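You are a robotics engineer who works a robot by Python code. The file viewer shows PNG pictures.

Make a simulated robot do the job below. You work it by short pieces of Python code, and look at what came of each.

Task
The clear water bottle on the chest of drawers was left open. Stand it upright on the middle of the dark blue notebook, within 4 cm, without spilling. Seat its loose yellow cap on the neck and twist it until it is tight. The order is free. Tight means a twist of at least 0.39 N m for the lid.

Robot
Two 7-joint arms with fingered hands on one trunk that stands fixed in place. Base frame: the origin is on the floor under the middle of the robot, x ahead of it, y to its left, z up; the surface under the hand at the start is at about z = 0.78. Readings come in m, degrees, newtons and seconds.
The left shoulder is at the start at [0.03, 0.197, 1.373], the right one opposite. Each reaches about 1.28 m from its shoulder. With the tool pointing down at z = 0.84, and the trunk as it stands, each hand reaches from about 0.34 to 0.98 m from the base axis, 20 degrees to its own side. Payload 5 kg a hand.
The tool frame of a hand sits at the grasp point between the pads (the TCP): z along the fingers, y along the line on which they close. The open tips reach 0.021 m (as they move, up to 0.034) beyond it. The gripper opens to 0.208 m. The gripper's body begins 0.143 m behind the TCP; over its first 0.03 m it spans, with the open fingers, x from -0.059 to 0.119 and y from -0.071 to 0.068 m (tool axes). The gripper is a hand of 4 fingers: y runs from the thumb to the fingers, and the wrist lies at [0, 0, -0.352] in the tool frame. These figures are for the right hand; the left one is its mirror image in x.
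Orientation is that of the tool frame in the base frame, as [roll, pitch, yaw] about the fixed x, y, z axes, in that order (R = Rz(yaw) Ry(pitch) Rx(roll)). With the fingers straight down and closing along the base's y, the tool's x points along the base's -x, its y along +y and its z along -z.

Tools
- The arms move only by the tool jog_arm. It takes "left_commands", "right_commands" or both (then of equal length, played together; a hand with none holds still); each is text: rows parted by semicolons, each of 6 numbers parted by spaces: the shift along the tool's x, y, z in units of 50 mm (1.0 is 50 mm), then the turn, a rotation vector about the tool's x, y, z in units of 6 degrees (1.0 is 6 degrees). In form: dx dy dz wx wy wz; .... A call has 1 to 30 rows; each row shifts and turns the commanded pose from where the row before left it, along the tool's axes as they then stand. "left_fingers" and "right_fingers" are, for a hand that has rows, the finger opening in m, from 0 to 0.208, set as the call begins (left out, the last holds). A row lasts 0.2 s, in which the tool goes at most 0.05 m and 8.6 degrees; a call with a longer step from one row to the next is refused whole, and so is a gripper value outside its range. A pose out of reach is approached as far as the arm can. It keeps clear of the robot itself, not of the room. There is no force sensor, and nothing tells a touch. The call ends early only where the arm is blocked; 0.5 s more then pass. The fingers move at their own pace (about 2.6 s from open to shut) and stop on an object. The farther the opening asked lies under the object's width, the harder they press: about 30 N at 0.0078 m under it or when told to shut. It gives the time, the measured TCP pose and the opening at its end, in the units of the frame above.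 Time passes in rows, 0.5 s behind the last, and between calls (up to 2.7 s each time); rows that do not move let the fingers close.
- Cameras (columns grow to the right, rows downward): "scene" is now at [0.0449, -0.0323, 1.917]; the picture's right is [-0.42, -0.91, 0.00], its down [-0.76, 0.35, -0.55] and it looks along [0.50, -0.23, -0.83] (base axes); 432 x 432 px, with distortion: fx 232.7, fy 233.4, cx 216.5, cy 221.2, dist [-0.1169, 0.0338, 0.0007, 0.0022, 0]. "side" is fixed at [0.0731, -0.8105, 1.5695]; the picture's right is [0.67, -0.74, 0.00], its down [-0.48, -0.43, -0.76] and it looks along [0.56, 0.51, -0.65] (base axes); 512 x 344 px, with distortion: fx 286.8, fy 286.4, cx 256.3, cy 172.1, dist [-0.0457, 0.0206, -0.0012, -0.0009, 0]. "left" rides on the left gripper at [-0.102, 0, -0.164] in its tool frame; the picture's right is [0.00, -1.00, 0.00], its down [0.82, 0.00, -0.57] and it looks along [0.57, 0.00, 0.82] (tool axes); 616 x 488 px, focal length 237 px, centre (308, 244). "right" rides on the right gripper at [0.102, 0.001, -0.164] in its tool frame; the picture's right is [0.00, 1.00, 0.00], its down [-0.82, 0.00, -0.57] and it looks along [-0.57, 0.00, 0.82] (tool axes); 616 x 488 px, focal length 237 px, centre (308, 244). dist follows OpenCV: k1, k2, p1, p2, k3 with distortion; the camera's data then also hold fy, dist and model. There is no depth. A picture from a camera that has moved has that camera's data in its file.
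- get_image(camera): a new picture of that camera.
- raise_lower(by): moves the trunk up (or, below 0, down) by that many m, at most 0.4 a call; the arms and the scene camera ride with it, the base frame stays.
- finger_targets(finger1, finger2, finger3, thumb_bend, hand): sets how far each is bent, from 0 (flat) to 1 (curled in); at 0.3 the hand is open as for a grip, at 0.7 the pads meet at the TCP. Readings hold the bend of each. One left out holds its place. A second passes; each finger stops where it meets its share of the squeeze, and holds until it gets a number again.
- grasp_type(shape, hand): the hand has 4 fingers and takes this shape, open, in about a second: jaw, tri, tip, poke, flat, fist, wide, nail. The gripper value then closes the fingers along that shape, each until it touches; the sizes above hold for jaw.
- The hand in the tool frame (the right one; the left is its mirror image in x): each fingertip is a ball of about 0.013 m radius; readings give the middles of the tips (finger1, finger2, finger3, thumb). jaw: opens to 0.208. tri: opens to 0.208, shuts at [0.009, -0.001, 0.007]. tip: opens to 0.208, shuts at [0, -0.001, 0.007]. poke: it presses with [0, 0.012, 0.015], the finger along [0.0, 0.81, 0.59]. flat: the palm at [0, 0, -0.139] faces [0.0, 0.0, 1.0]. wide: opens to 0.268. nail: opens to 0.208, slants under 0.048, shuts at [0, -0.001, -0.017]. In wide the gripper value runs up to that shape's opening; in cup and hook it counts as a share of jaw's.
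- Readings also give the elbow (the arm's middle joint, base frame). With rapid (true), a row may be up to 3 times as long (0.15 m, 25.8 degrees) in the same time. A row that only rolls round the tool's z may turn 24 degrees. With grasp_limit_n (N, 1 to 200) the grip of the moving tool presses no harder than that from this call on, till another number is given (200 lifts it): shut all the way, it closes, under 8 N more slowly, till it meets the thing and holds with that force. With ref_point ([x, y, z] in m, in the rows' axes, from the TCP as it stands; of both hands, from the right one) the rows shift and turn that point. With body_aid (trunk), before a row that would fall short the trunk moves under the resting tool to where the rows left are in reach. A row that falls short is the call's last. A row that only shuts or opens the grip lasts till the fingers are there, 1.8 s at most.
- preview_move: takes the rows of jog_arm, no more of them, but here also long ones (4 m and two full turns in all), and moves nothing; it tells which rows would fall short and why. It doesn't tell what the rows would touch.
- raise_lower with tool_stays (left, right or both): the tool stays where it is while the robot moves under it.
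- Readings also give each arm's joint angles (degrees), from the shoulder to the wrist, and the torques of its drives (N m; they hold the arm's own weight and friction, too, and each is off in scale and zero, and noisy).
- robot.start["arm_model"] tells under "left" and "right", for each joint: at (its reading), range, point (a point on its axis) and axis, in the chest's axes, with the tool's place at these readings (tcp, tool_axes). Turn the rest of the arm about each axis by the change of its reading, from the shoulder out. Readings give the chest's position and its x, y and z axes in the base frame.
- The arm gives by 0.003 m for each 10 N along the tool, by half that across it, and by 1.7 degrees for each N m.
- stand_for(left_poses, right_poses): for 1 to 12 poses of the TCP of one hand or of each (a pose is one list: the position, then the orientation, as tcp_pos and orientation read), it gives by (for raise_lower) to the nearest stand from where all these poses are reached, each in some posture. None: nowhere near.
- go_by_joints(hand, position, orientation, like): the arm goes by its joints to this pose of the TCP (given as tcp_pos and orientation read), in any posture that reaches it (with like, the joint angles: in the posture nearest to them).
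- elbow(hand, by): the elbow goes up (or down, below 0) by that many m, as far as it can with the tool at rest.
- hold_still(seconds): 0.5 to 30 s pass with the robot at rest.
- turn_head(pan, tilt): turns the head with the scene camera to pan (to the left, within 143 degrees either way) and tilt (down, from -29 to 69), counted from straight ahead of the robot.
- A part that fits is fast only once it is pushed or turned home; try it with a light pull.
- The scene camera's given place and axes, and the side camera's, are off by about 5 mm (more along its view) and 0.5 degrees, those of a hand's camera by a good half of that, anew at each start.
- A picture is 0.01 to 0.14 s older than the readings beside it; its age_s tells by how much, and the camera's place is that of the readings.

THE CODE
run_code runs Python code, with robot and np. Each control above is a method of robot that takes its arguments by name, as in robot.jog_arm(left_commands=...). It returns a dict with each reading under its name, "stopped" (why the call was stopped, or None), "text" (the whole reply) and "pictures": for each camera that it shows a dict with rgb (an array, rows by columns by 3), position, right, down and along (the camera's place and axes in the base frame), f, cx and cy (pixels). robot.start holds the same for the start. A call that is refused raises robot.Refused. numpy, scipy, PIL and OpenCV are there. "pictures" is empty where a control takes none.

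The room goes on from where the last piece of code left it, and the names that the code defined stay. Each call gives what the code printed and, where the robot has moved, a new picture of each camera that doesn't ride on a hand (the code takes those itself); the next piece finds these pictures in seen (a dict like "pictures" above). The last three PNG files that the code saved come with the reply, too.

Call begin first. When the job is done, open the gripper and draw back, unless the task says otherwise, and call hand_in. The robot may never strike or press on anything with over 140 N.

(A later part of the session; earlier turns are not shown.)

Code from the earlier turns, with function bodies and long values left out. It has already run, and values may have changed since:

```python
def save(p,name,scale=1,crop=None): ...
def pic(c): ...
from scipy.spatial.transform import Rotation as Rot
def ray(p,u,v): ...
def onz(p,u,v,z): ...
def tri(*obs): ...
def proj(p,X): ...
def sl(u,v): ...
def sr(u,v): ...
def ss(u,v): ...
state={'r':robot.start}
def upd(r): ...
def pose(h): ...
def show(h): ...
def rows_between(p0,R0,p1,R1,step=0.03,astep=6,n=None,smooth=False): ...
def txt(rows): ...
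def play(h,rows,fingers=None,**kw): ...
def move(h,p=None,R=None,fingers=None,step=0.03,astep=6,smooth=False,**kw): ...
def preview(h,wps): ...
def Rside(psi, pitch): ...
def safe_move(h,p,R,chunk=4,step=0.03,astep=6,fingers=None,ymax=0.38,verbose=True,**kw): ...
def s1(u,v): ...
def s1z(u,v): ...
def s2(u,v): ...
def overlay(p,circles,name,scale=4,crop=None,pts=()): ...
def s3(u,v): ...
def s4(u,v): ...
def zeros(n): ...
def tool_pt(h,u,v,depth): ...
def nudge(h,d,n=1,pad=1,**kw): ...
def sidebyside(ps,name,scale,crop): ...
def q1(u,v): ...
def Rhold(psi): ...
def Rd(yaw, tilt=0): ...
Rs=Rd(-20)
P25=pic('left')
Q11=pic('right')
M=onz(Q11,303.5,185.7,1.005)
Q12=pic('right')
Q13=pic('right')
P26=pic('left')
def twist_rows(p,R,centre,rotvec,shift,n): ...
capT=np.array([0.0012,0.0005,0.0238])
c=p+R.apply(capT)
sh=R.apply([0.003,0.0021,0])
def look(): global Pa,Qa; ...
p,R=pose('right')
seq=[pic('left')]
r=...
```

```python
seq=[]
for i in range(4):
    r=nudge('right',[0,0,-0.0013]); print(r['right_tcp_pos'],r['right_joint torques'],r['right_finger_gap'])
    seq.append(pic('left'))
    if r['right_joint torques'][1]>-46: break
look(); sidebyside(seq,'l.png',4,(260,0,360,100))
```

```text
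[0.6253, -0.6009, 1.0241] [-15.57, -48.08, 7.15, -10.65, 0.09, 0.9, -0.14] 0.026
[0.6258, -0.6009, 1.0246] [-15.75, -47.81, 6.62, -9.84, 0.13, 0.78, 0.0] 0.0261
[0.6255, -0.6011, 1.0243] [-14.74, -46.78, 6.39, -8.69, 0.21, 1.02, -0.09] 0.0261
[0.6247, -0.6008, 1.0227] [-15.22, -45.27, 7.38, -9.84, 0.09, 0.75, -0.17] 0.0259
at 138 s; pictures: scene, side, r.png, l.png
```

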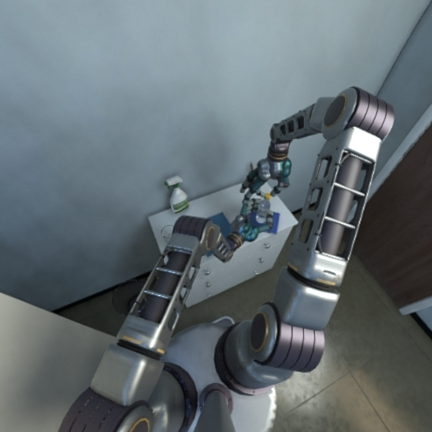

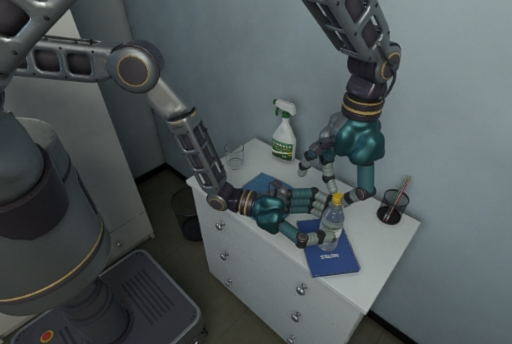

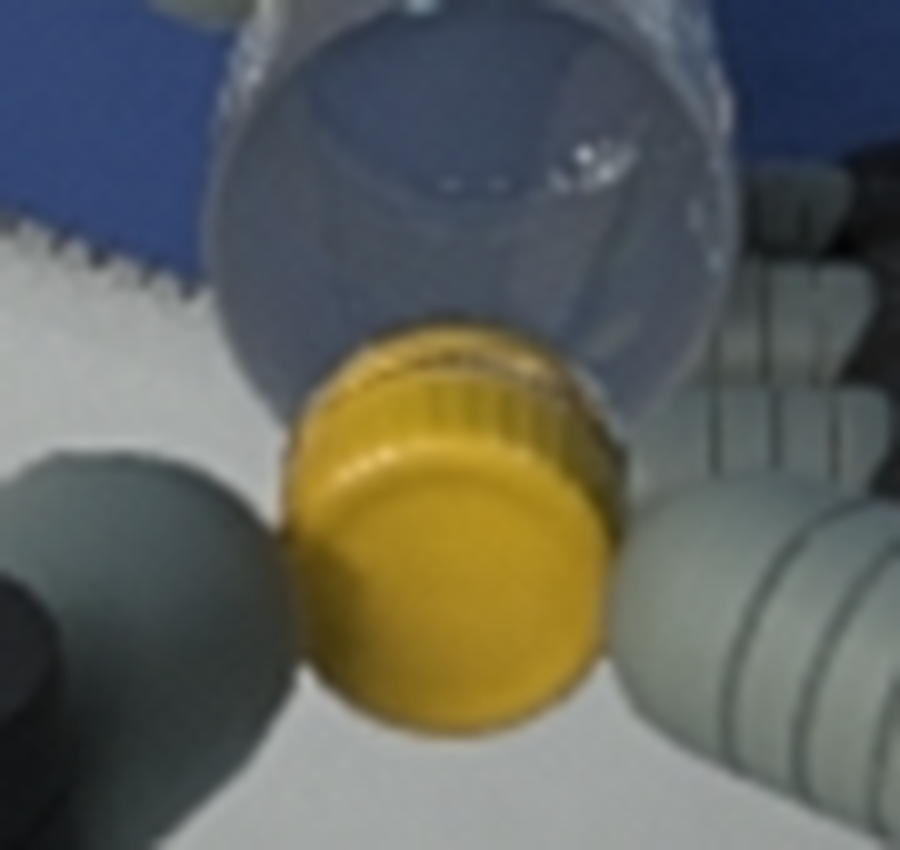

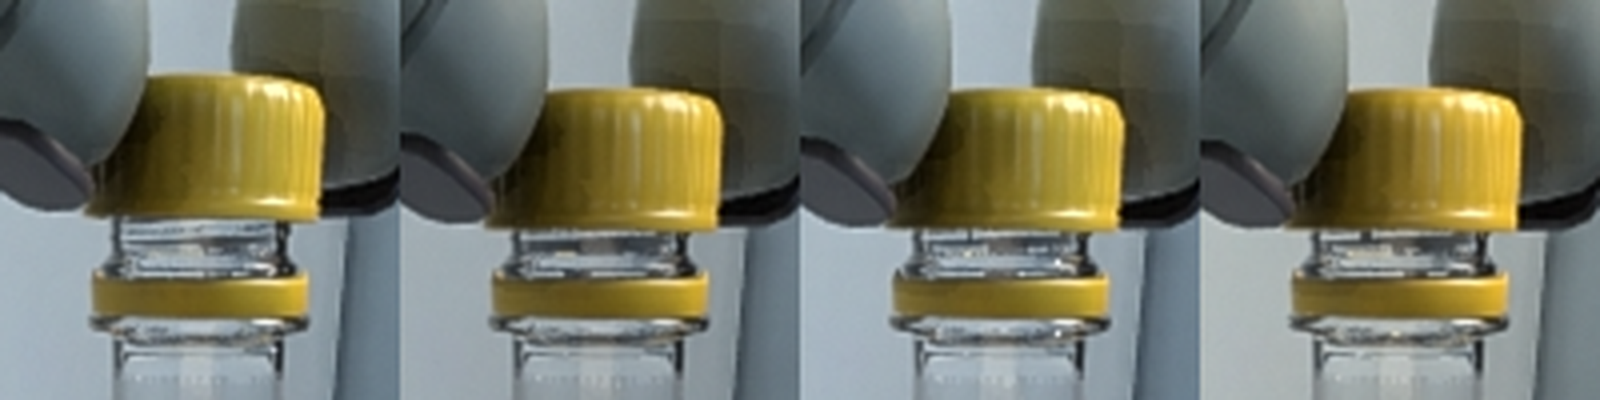

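```python
def turn(deg,dz=0,n=None,pad=1,off=None,**kw):
    p,R=pose('right'); c=p+R.apply(capT if off is None else off)
    n=n or max(1,int(np.ceil(abs(deg)/7.5)))
    r=play('right',twist_rows(p,R,c,[0,0,-deg],[0,0,dz],n)+[np.zeros(6)]*pad,**kw)
    print('pos',r['right_tcp_pos'],'ori',r['right_orientation'],'q7',r['right_joint angles'][6],'tau',r['right_joint torques'],'gap',r['right_finger_gap'],'| L tau',r['left_joint torques'][4:])
    return r
seq=[pic('left')];sq=[pic('right')]
for i in range(3):
    r=turn(30,-0.0002); seq.append(pic('left')); sq.append(pic('right'))
sidebyside(seq,'l.png',4,(260,0,360,100)); sidebyside(sq,'r.png',4,(258,165,358,265))
```

```text
pos [0.6247, -0.6011, 1.0226] ori [-179.4, -0.6, 130.3] q7 -60.3 tau [-15.0, -44.91, 5.13, -10.36, 0.24, 0.72, -0.16] gap 0.0262 | L tau [-0.46, -7.34, -0.09]
pos [0.6255, -0.6031, 1.0224] ori [-179.4, -0.6, 100.0] q7 -34.8 tau [-13.86, -44.86, 2.43, -10.29, 0.09, 0.57, -0.12] gap 0.0262 | L tau [-0.45, -7.09, -0.08]
pos [0.6237, -0.6011, 1.0208] ori [-179.2, -0.4, 70.2] q7 -9.7 tau [-15.53, -42.96, 1.74, -9.77, 0.08, 0.91, -0.14] gap 0.0262 | L tau [-0.29, -7.29, -0.13]
at 142 s; pictures: scene, side, l.png, r.png
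```

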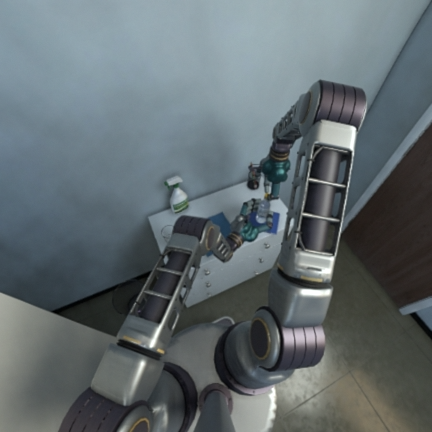

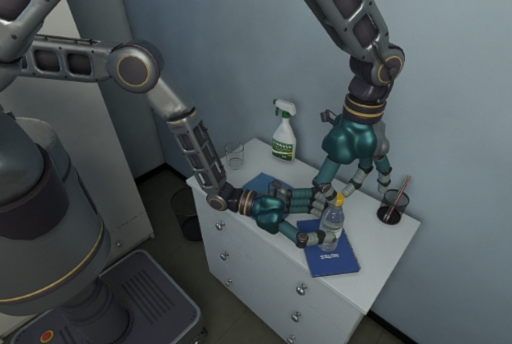

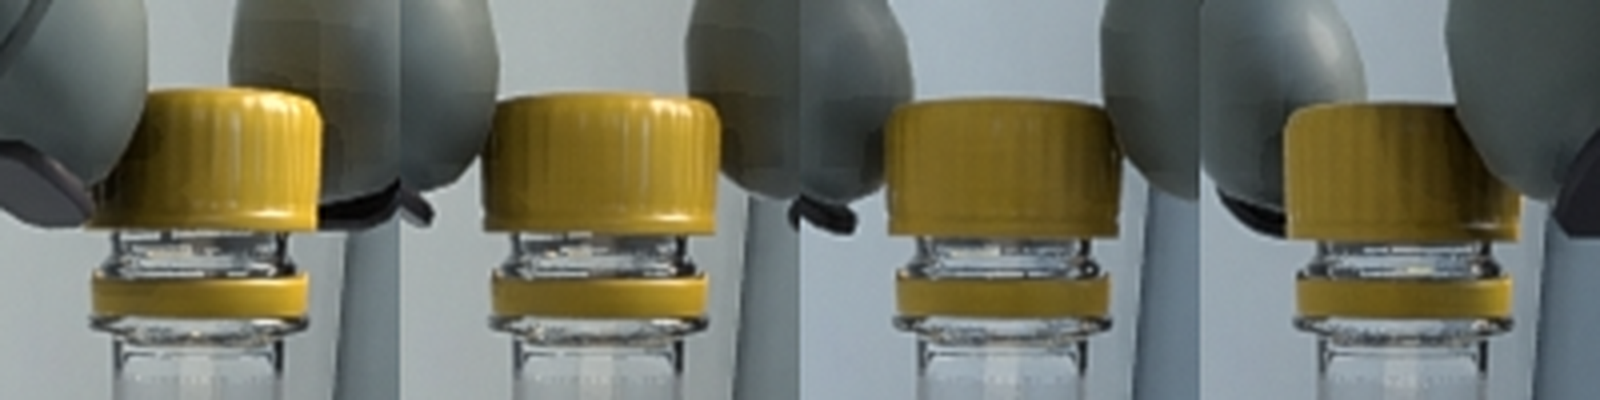

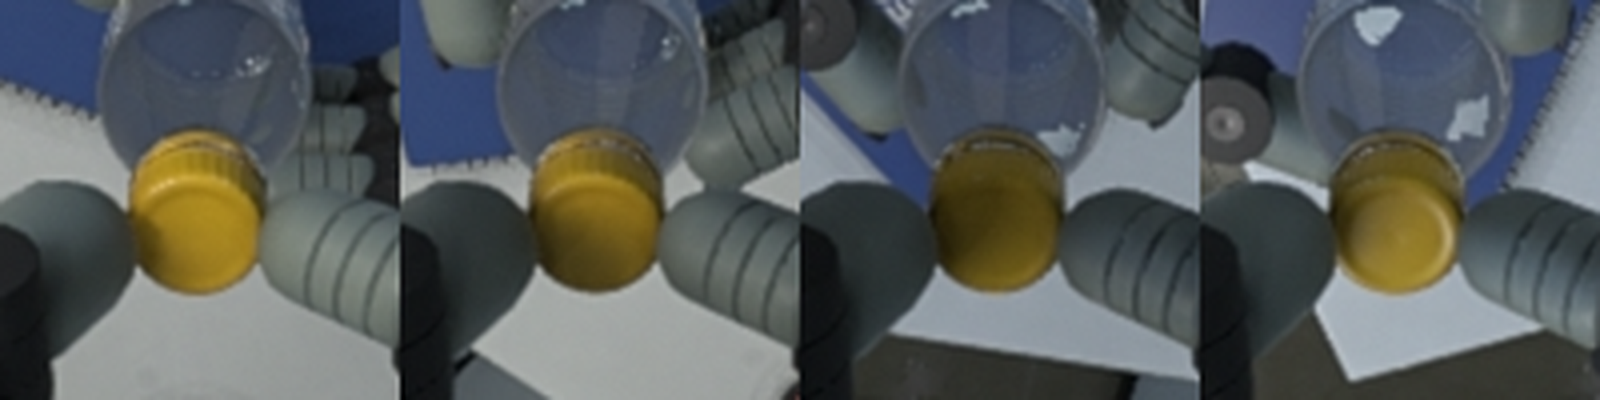

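```python
seq=[pic('left')];sq=[pic('right')]
for i in range(3):
    r=turn(30,-0.0002); seq.append(pic('left')); sq.append(pic('right'))
sidebyside(seq,'l.png',4,(260,0,360,100)); sidebyside(sq,'r.png',4,(258,165,358,265))
```

```text
pos [0.6231, -0.601, 1.0227] ori [-179.1, -0.8, 39.9] q7 14.8 tau [-14.77, -41.48, 0.05, -10.35, -0.15, 1.04, -0.14] gap 0.0263 | L tau [-0.23, -7.02, -0.05]
pos [0.6233, -0.6013, 1.0218] ori [-179.3, -0.8, 10.0] q7 39.3 tau [-15.83, -39.5, -1.51, -8.91, 0.02, 0.94, -0.15] gap 0.0263 | L tau [-0.22, -7.1, -0.07]
pos [0.6231, -0.601, 1.0215] ori [-179.4, -0.7, -20.1] q7 64.1 tau [-15.4, -38.53, -4.24, -8.75, -0.28, 0.98, -0.09] gap 0.0262 | L tau [-0.24, -7.33, -0.16]
at 146 s; pictures: scene, side, l.png, r.png
```

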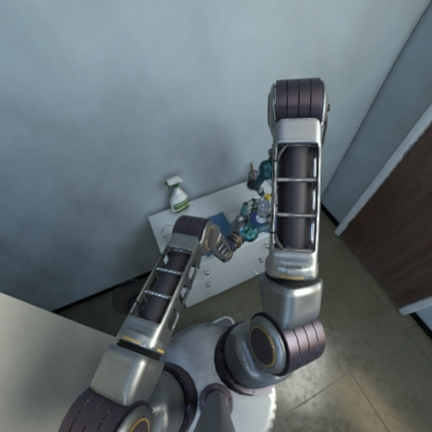

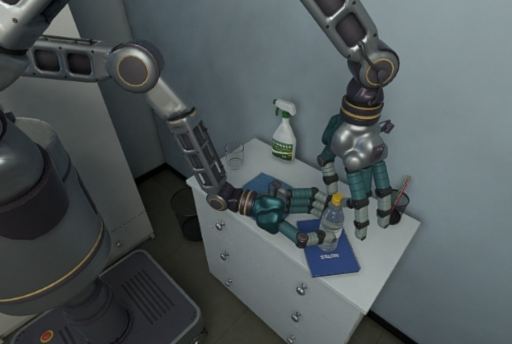

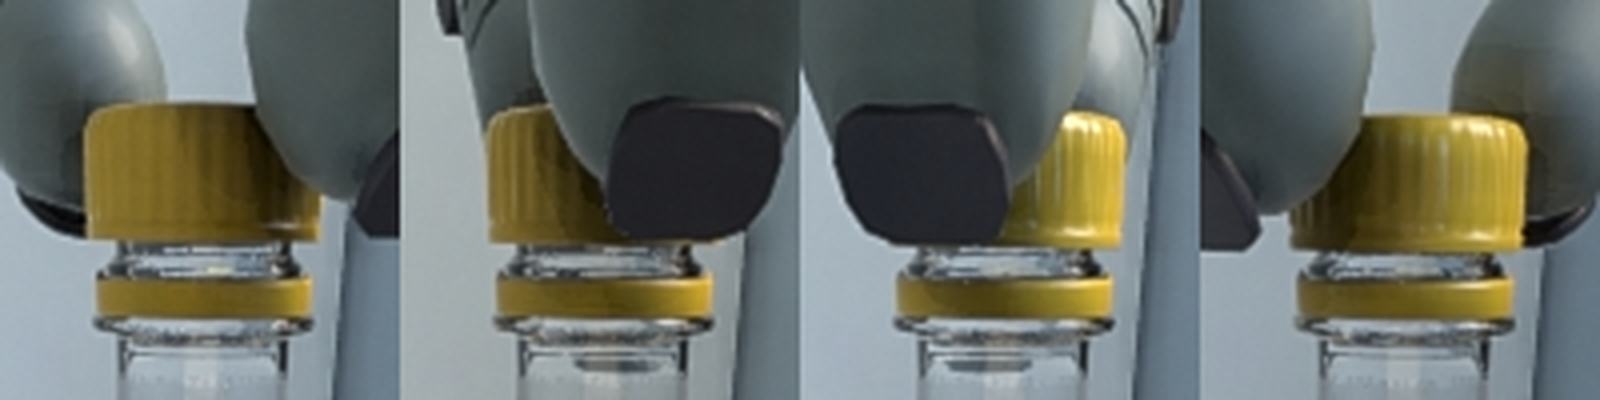

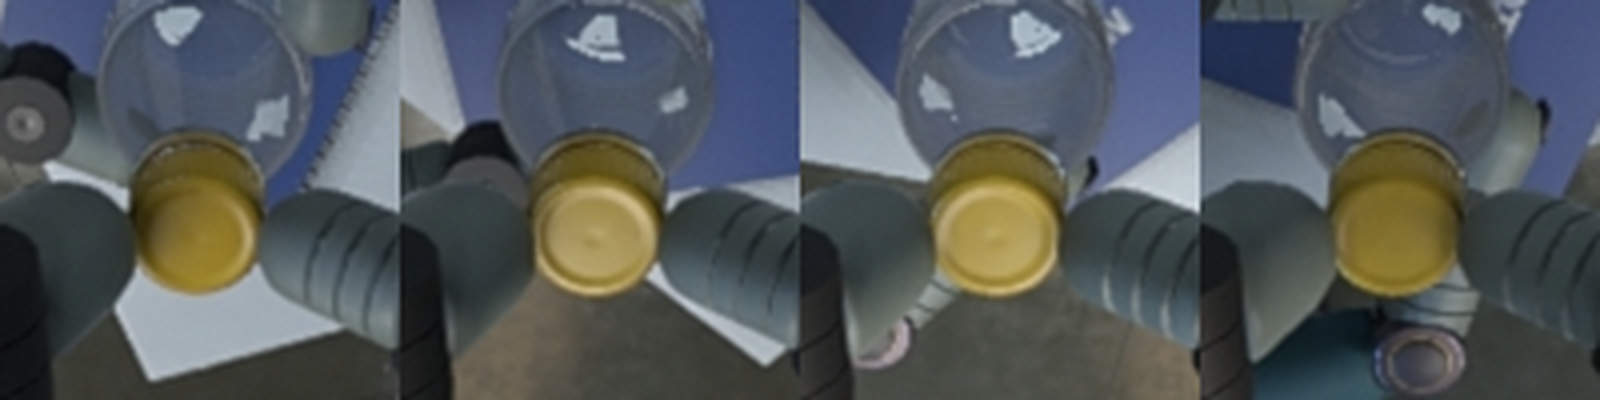

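```python
r=nudge('right',[0,0,0.001]); 
r=upd(robot.jog_arm(right_commands=zeros(4),right_fingers=0.043)); show('right'); print(r['right_fingertips'])
Pb=pic('left')
C0=np.array([0.6245,-0.6012])
move('right',[C0[0],C0[1],1.022],Rd(-155),astep=8); show('right')
move('right',[C0[0],C0[1],1.018],Rd(-65),astep=8); show('right')
move('right',[C0[0],C0[1],1.0145],Rd(-65),step=0.002); show('right')
look(); save(Pa,'l.png',7,(220,0,400,110))
```

```text
right t 148.6 pos [0.6219, -0.5986, 1.0213] ori [-179.5, -0.6, -20.0] gap 0.0435 q [5.4, 41.7, -41.1, 91.1, 15.3, 42.9, 64.2] tau [-16.15, -42.52, -4.3, -11.13, -0.12, 0.62, -0.04] elbow [0.3677, -0.3674, 1.6695] chest z 1.3751
[[0.037, 0.1603, -0.0163], [0.0007, 0.0341, 0.0082], [-0.0365, 0.1611, -0.0164], [-0.0004, -0.0363, 0.0062]]
right t 150.3 pos [0.624, -0.6017, 1.0214] ori [-179.7, -0.1, 25.4] gap 0.0436 q [12.2, 39.2, -30.2, 89.6, 3.4, 43.4, 27.8] tau [-16.69, -43.26, -0.56, -11.61, 0.05, 0.57, -0.11] elbow [0.3491, -0.4001, 1.6716] chest z 1.3751
right t 153.0 pos [0.6257, -0.6027, 1.0155] ori [-179.8, -0.2, 115.2] gap 0.0436 q [26.7, 36.6, -8.5, 89.4, -17.0, 44.4, -47.0] tau [-16.08, -47.6, 4.79, -11.53, 0.25, 0.83, -0.25] elbow [0.3138, -0.4594, 1.6616] chest z 1.3752
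right t 153.8 pos [0.6243, -0.6006, 1.0145] ori [179.9, 0.2, 114.4] gap 0.0436 q [26.4, 36.3, -8.7, 90.3, -17.0, 43.3, -46.1] tau [-16.12, -47.11, 5.31, -11.65, 0.23, 0.68, -0.14] elbow [0.3117, -0.4593, 1.6654] chest z 1.3752
at 154 s; pictures: scene, side, r.png, l.png
```

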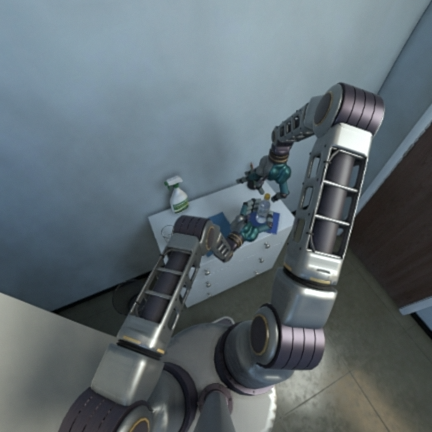

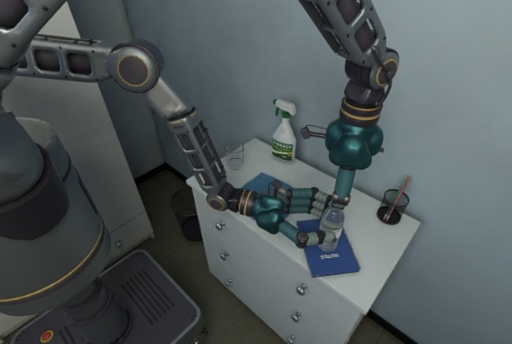

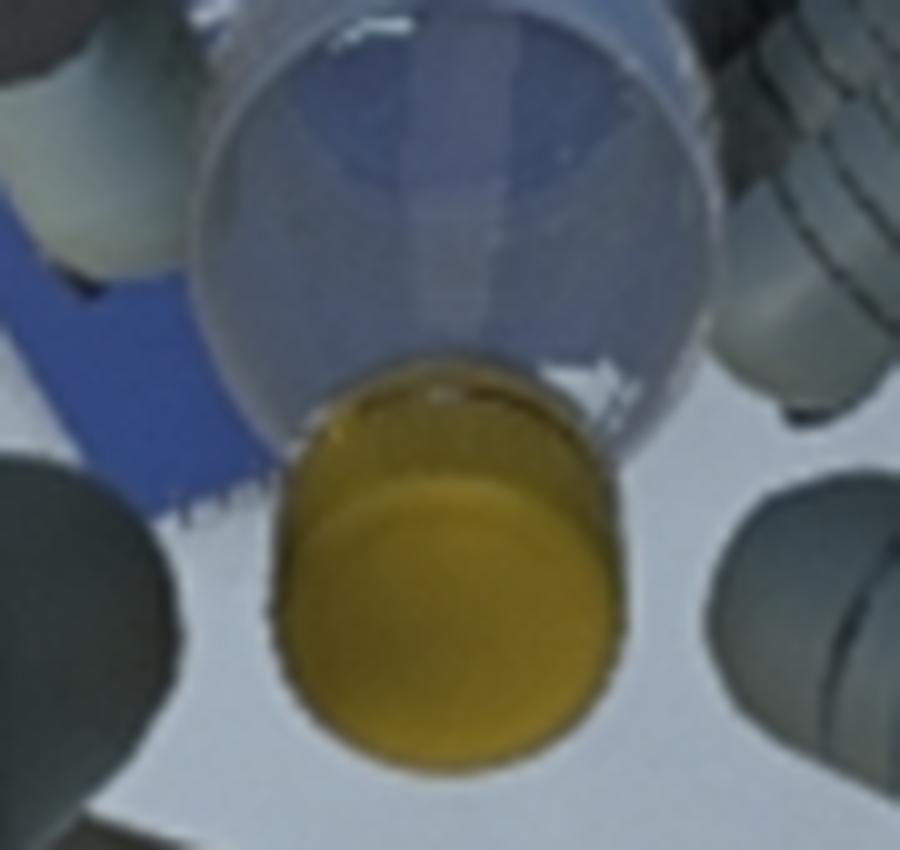

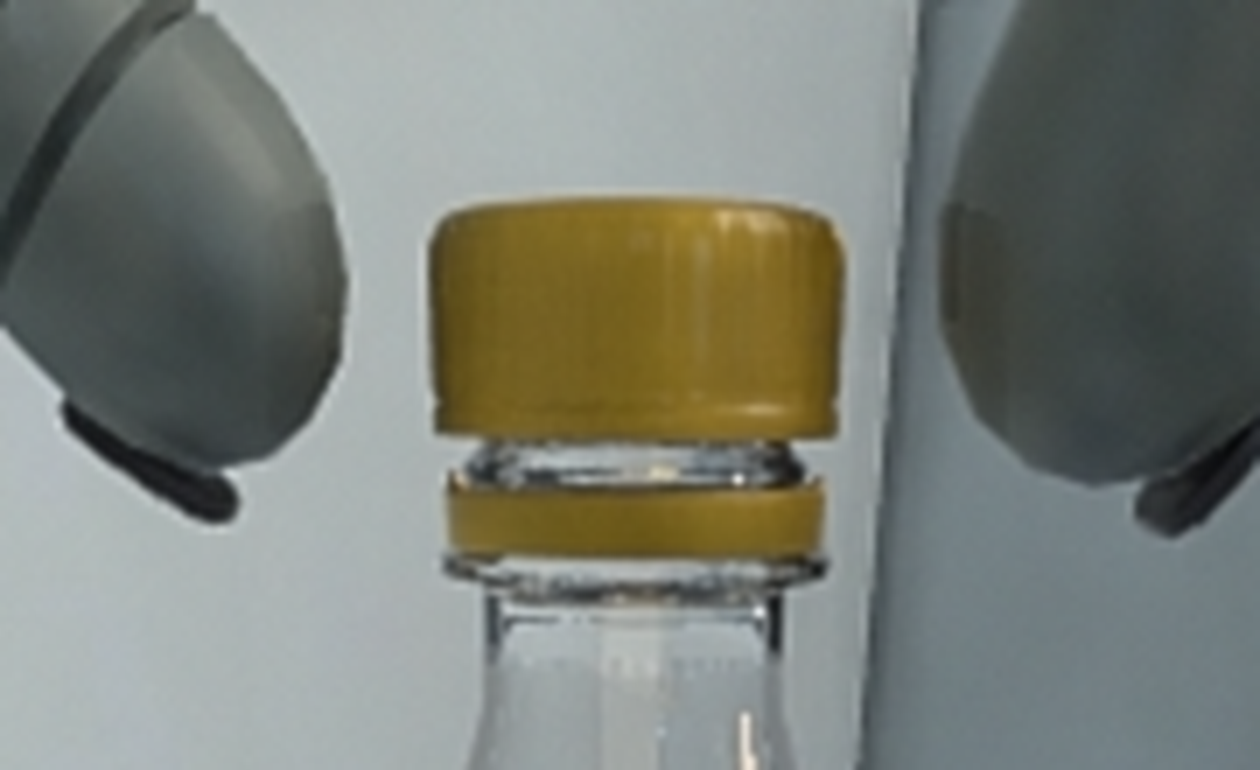

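```python
p,R=pose('right')
r=nudge('right',R.apply([0.0013,0,0])+[0,0,-0.0018]); 
def tau(n=6):
    T=[];TL=[]
    for i in range(n):
        r=upd(robot.hold_still(seconds=0.5)); T.append(r['right_joint torques']); TL.append(r['left_joint torques'])
    T=np.array(T);TL=np.array(TL)
    print('R tau',T.mean(0),'t7',T[:,6],'| L',TL.mean(0)); return T.mean(0)
T_free=tau(8)
r=upd(robot.jog_arm(left_commands=zeros(3),left_fingers=0.0,grasp_limit_n=200))
r=upd(robot.jog_arm(right_commands=zeros(8),right_fingers=0.0,grasp_limit_n=200)); show('right'); print(r['right_fingertips'],r['left_fingertips'])
T_grip=tau(6)
look(); save(Pa,'l.png',7,(220,0,400,110))
```

```text
R tau [-15.7187 -47.0962   5.39   -11.3625   0.2262   0.625   -0.1375] t7 [-0.18 -0.09 -0.1  -0.15 -0.07 -0.16 -0.16 -0.19] | L [-13.4238 -74.65     3.9787 -13.0113  -0.3575  -7.1062  -0.1313]
right t 161.9 pos [0.6237, -0.601, 1.0129] ori [179.9, 0.1, 114.4] gap 0.0278 q [26.4, 36.5, -8.8, 90.4, -17.0, 43.2, -46.1] tau [-16.64, -48.85, 5.7, -12.95, 0.09, 0.33, -0.05] elbow [0.3157, -0.4608, 1.6628] chest z 1.3752
[[0.0371, 0.1236, 0.0056], [-0.0002, 0.0256, 0.007], [-0.0369, 0.1256, 0.0057], [-0.0002, -0.0268, 0.0049]] [[-0.0372, 0.0381, 0.0078], [0.0001, 0.0388, 0.0081], [0.0364, 0.0387, 0.0076], [0.0, -0.0445, 0.005]]
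R tau [-16.2317 -49.2017   5.7083 -12.9283   0.0667   0.3483  -0.1367] t7 [-0.13 -0.15 -0.13 -0.04 -0.18 -0.19] | L [-13.6683 -73.0333   4.0167 -12.6733  -0.5033  -6.9667  -0.1367]
at 165 s; pictures: scene, side, r.png, l.png
```

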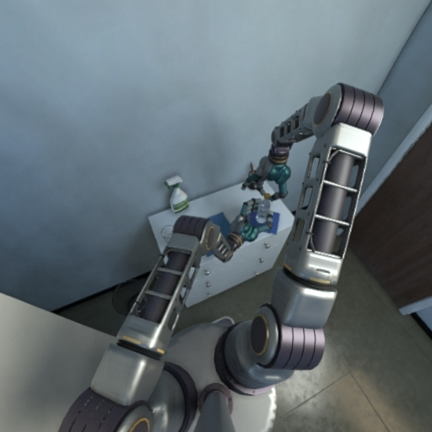

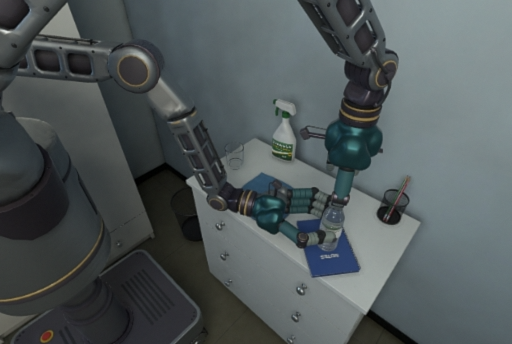

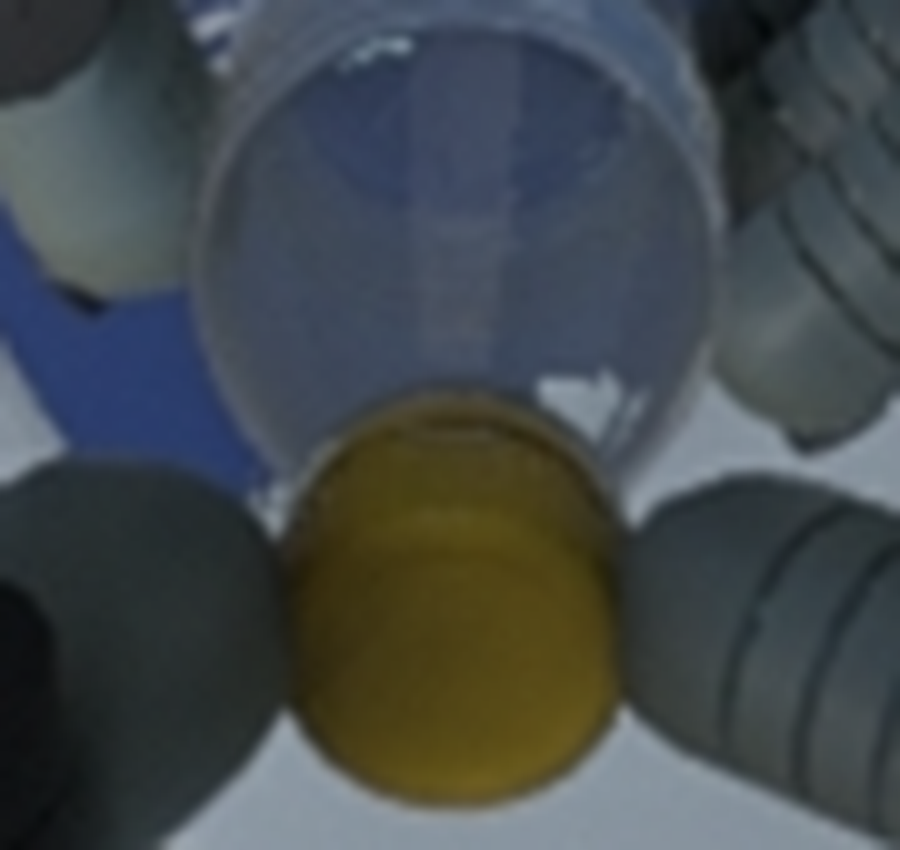

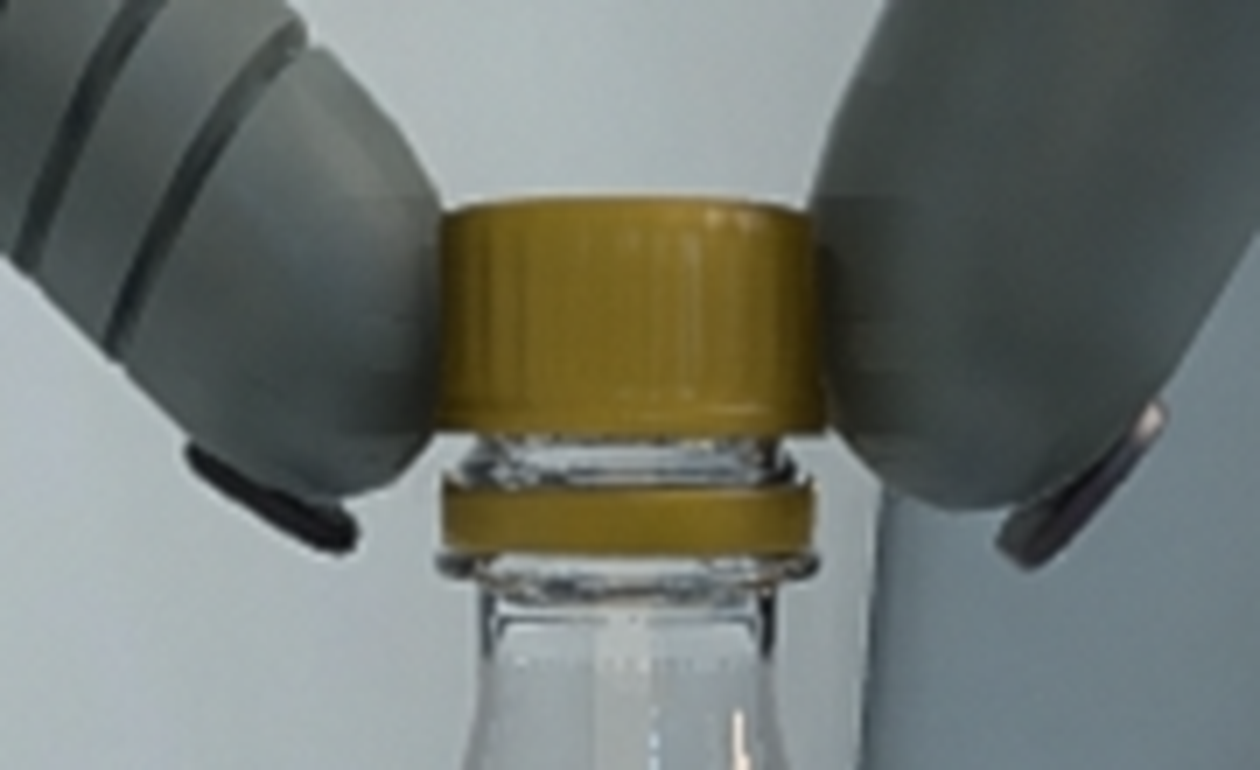

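```python
capT=np.array([-0.0003,0.0,0.008])
seq=[pic('left')];total=0
for i in range(8):
    r=turn(15,-0.00018,n=3); total+=15
    if i%2==1: seq.append(pic('left'))
    if r['right_joint torques'][6]>0.08 or r['stopped']: break
print(total)
look(); sidebyside(seq+[Pa],'l.png',3,(260,0,360,100))
save(Pa,'l2.png',2,(200,0,420,340))
```

```text
pos [0.6234, -0.6008, 1.0129] ori [-180.0, 0.2, 99.7] q7 -33.3 tau [-15.85, -49.28, 4.12, -12.75, -0.12, 0.39, -0.16] gap 0.0278 | L tau [-0.36, -6.88, -0.05]
pos [0.6235, -0.6003, 1.0129] ori [179.9, 0.0, 84.5] q7 -20.9 tau [-15.7, -49.59, 2.85, -12.68, -0.26, 0.8, -0.07] gap 0.0276 | L tau [-0.05, -6.51, -0.13]
pos [0.6239, -0.6002, 1.0128] ori [180.0, 0.1, 69.4] q7 -8.1 tau [-16.03, -49.39, 0.88, -13.55, -0.13, 0.99, -0.19] gap 0.0276 | L tau [0.04, -6.36, -0.01]
pos [0.6244, -0.5984, 1.0137] ori [179.7, 0.1, 54.4] q7 4.6 tau [-16.06, -47.0, -0.6, -11.5, -0.46, 0.87, -0.18] gap 0.0276 | L tau [0.08, -6.44, 0.01]
pos [0.6244, -0.6002, 1.0135] ori [179.9, 0.1, 39.5] q7 16.6 tau [-15.03, -46.21, -1.36, -11.91, -0.22, 0.76, -0.02] gap 0.0276 | L tau [0.23, -6.31, -0.09]
pos [0.6245, -0.6002, 1.0134] ori [179.7, 0.3, 24.9] q7 28.8 tau [-15.15, -45.11, -3.57, -12.59, -0.18, 0.84, 0.16] gap 0.0276 | L tau [0.53, -6.32, 0.0]
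90
at 171 s; pictures: scene, side, r.png, l.png, l2.png
```

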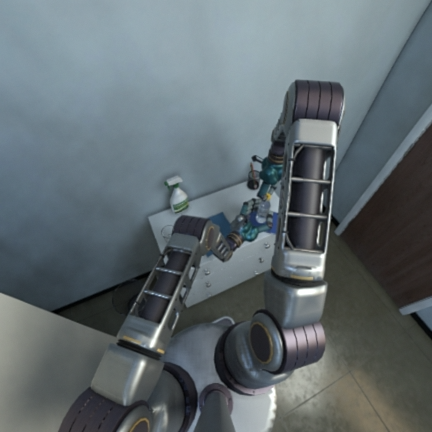

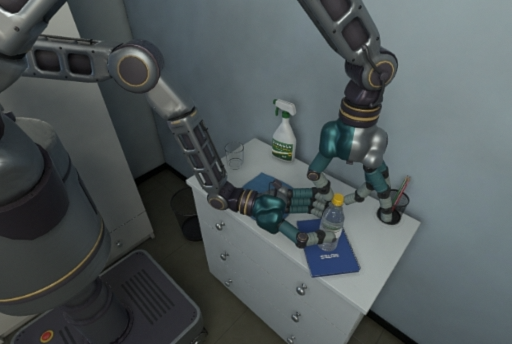

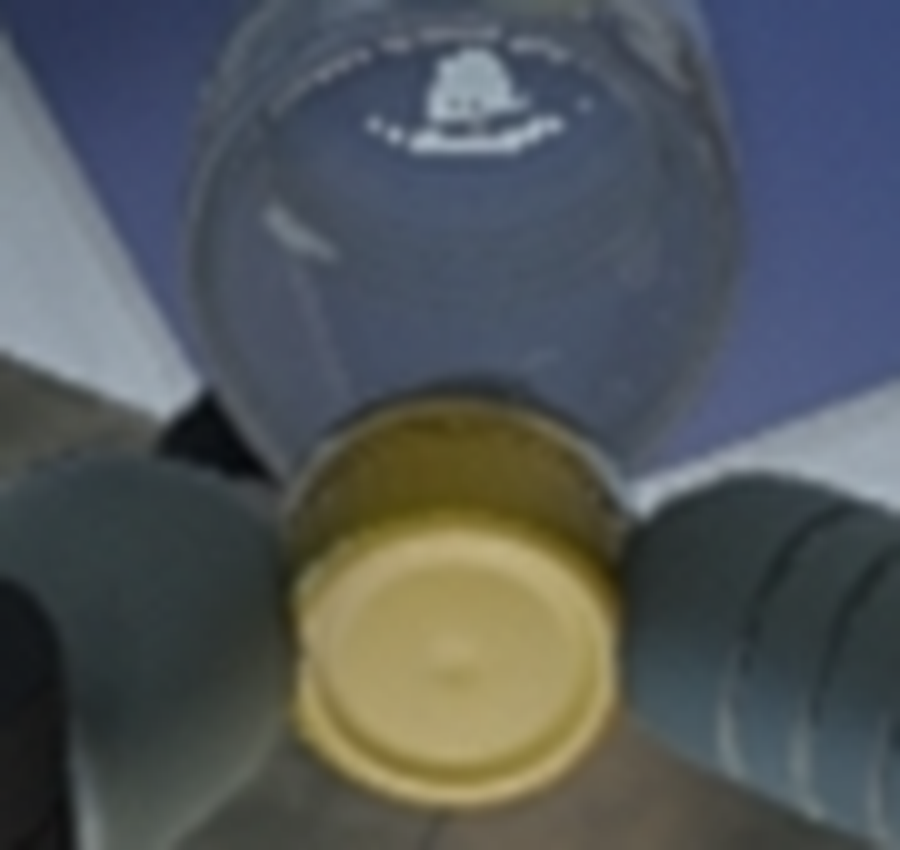

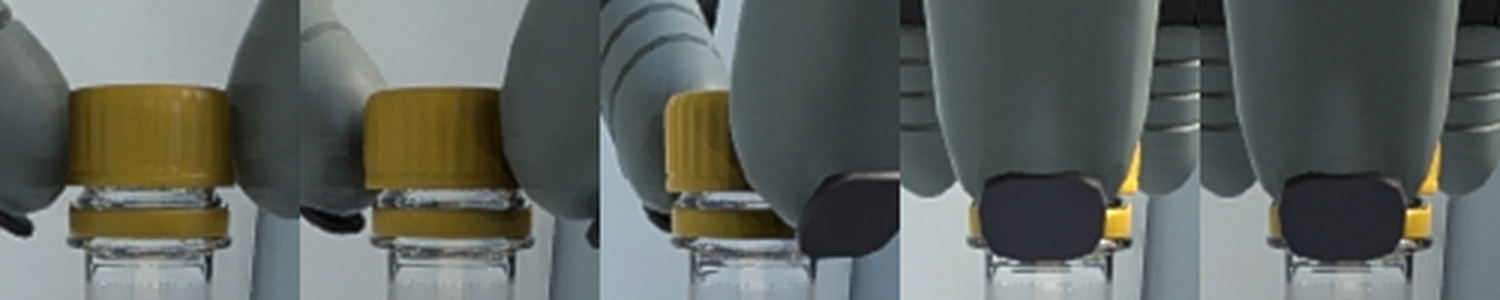

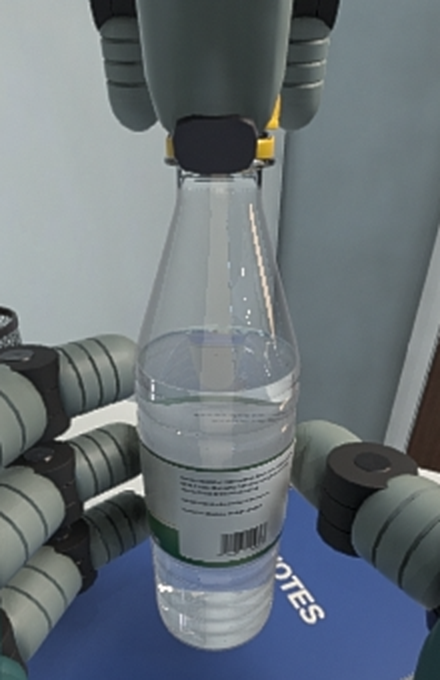

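```python
T=tau(6); print('twist',T[6]+0.137)
seq=[pic('left')];sq=[pic('right')]
for i in range(5):
    r=turn(4,-0.00004,n=2); total+=4
    T=tau(5); tw=T[6]+0.137; print(total,'twist %.3f'%tw, state['r']['right_fingertips'][1],state['r']['right_fingertips'][3])
    seq.append(pic('left')); sq.append(pic('right'))
    if tw>0.56: break
sidebyside(seq,'l.png',2.2,(250,0,370,330)); sidebyside(sq,'r.png',3.5,(270,190,350,260))
```

```text
R tau [-14.9733 -46.06    -3.2017 -12.155   -0.2983   0.7117   0.3117] t7 [0.19 0.34 0.25 0.37 0.41 0.31] | L [-11.3933 -73.56     3.24   -12.7733   0.4033  -6.4     -0.005 ]
twist 0.44866666666666666
pos [0.6243, -0.6001, 1.0135] ori [179.8, 0.2, 21.6] q7 31.4 tau [-14.03, -44.93, -3.46, -11.36, -0.38, 0.99, 0.25] gap 0.0275 | L tau [0.7, -6.45, 0.17]
R tau [-14.302 -45.792  -3.874 -11.402  -0.466   0.936   0.286] t7 [0.2  0.19 0.37 0.38 0.29] | L [-10.796 -74.29    2.862 -13.222   0.696  -6.236   0.044]
94 twist 0.423 [-0.0001, 0.0247, 0.0069] [-0.0002, -0.0268, 0.0049]
pos [0.6242, -0.6001, 1.0135] ori [179.7, 0.2, 17.4] q7 35.0 tau [-13.85, -45.2, -3.4, -12.49, -0.45, 0.91, 0.47] gap 0.0275 | L tau [0.69, -6.34, 0.19]
R tau [-14.194 -45.776  -4.348 -11.684  -0.392   0.936   0.4  ] t7 [0.44 0.38 0.43 0.4  0.35] | L [-11.116 -73.736   2.612 -12.77    0.766  -6.26    0.14 ]
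98 twist 0.537 [-0.0001, 0.0247, 0.0069] [-0.0002, -0.0268, 0.0049]
pos [0.6244, -0.5998, 1.0136] ori [-180.0, 0.1, 13.6] q7 37.8 tau [-14.04, -45.1, -4.14, -11.65, -0.24, 1.07, 0.52] gap 0.0275 | L tau [0.73, -6.33, 0.1]
R tau [-14.742 -45.53   -4.454 -11.638  -0.26    0.908   0.516] t7 [0.41 0.48 0.52 0.57 0.6 ] | L [-11.266 -73.54    2.73  -12.91    0.674  -6.166   0.116]
102 twist 0.653 [-0.0001, 0.0247, 0.0069] [-0.0002, -0.0268, 0.0049]
at 184 s; pictures: scene, side, l.png, r.png
```

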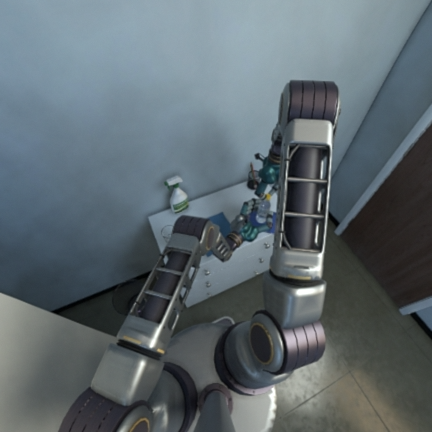

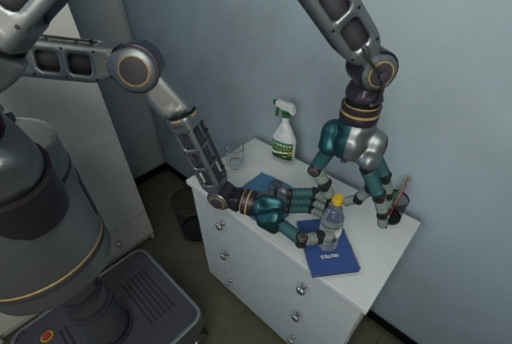

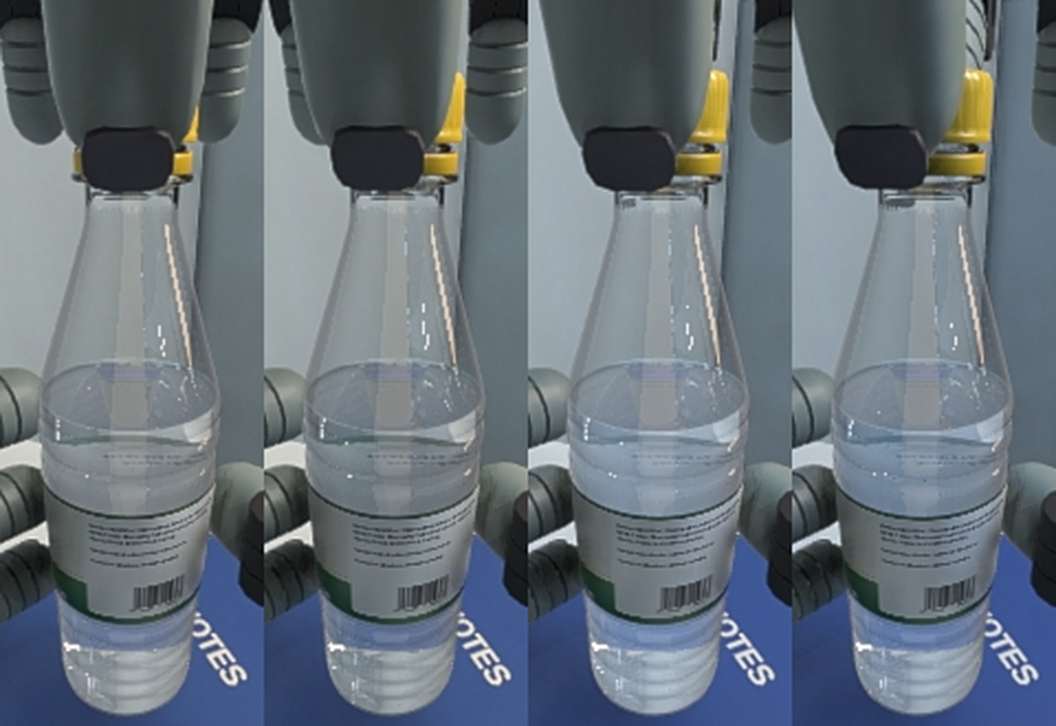

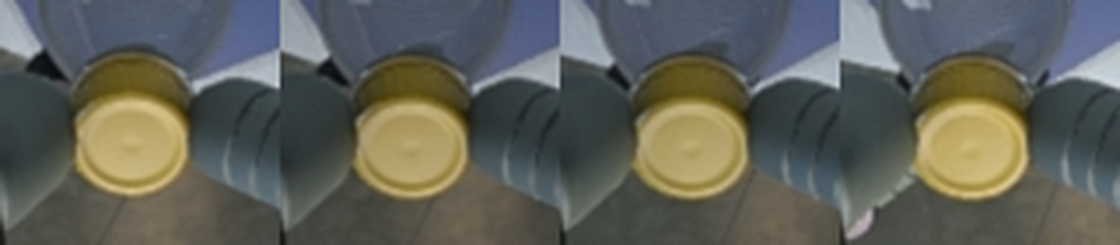

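```python
r=upd(robot.jog_arm(right_commands=zeros(5),right_fingers=0.05)); show('right')
T=tau(5)
p,R=pose('right')
move('right',p+[0,0,0.07],R,step=0.015); show('right')
Pc=pic('left'); Qc=pic('right')
sidebyside([P25,Pb,Pc],'l.png',6,(270,5,350,105)); save(Qc,'r.png',2)
```

```text
right t 186.9 pos [0.6233, -0.6002, 1.0118] ori [179.9, 0.1, 12.7] gap 0.0487 q [10.1, 40.6, -33.3, 90.3, 6.4, 42.3, 38.5] tau [-17.02, -44.14, -1.78, -11.89, 0.03, 0.56, -0.2] elbow [0.3621, -0.3899, 1.6647] chest z 1.3752
R tau [-16.204 -43.862  -2.22  -11.542  -0.064   0.584  -0.148] t7 [-0.16 -0.09 -0.16 -0.21 -0.12] | L [-14.368 -73.278   4.26  -12.812  -0.716  -6.866  -0.162]
right t 191.0 pos [0.6243, -0.5988, 1.0817] ori [179.9, 0.1, 12.7] gap 0.0487 q [6.6, 35.5, -35.4, 89.8, 4.1, 48.0, 40.3] tau [-16.44, -40.2, -1.04, -13.33, -0.04, 0.71, -0.14] elbow [0.3314, -0.3803, 1.7022] chest z 1.3752
at 191 s; pictures: scene, side, l.png, r.png
```

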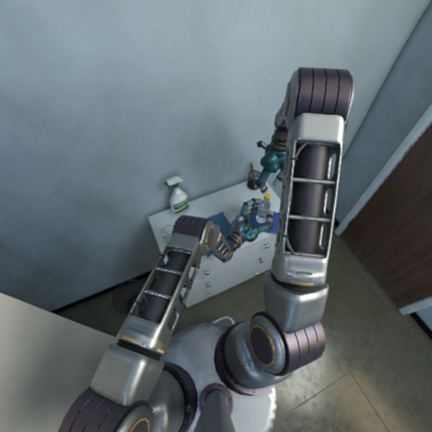

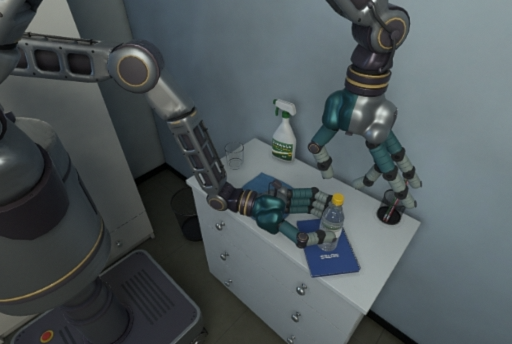

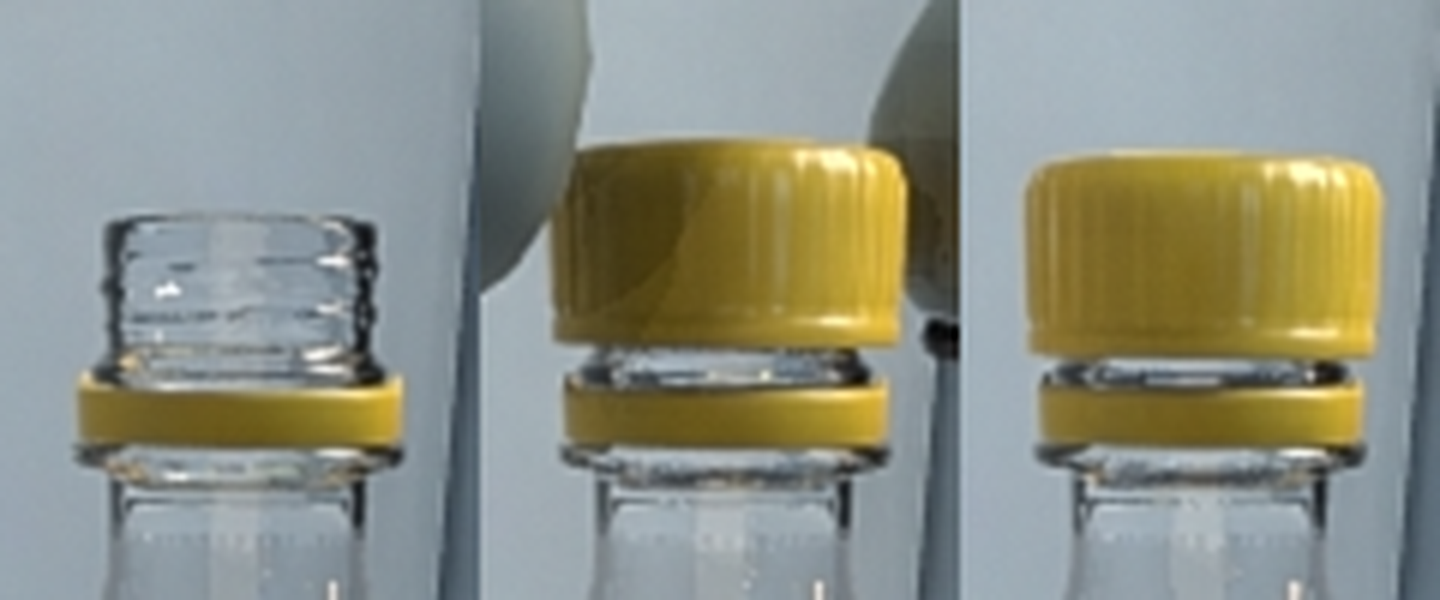

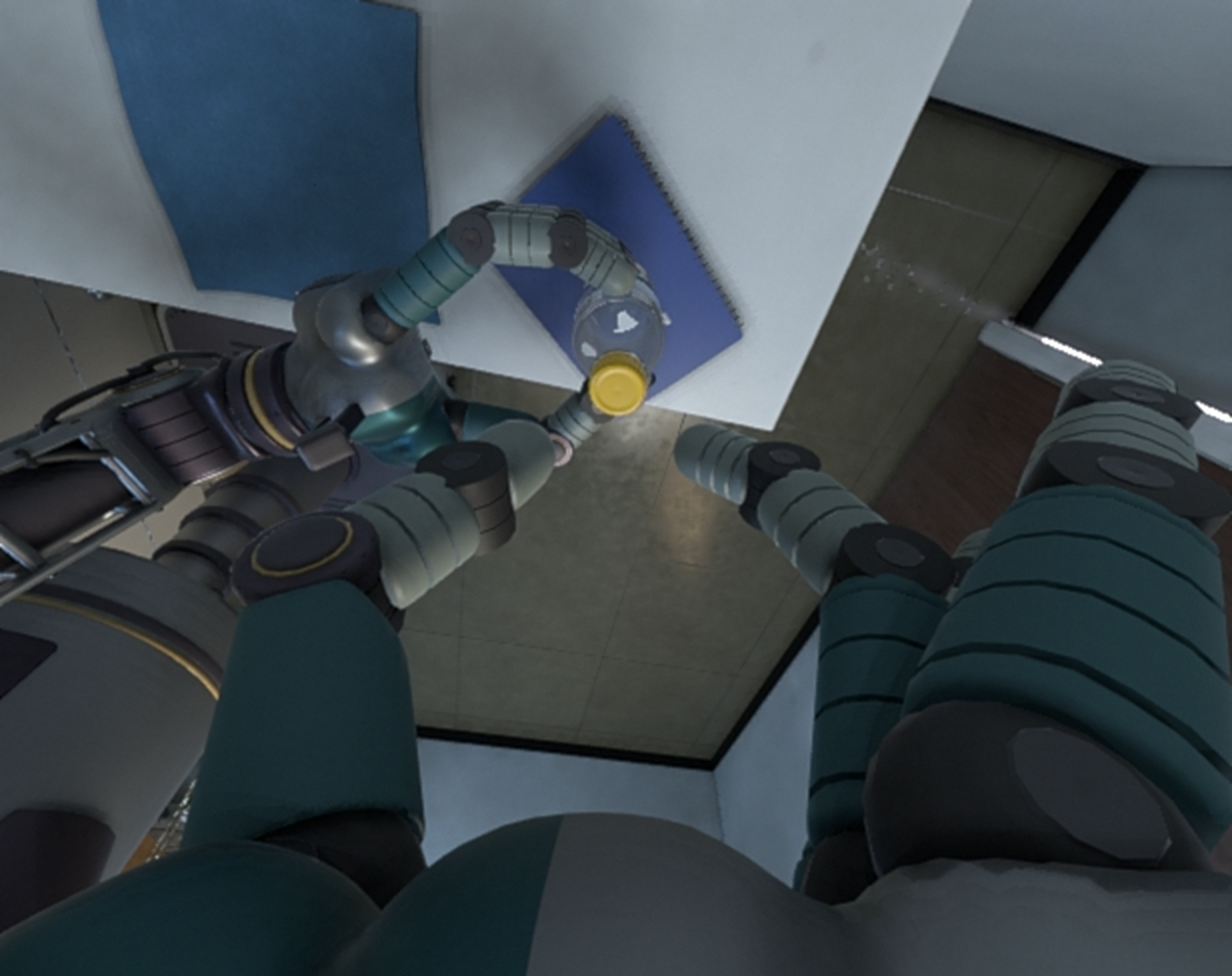

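```python
move('right',[0.6237,-0.601,1.06],Rd(-62),astep=8,fingers=0.044)
move('right',[0.6237,-0.601,1.025],Rd(-62),step=0.012)
move('right',[0.6237,-0.601,1.0122],Rd(-62),step=0.005); show('right')
look(); save(Pa,'l.png',7,(220,0,400,110))
```

```text
right t 196.3 pos [0.624, -0.603, 1.011] ori [-179.9, -0.3, 118.2] gap 0.0431 q [25.1, 36.9, -11.0, 89.6, -14.7, 43.8, -51.9] tau [-16.02, -47.66, 6.61, -11.07, 0.13, 0.72, 0.04] elbow [0.3178, -0.4545, 1.6603] chest z 1.3724
at 196 s; pictures: scene, side, r.png, l.png
```

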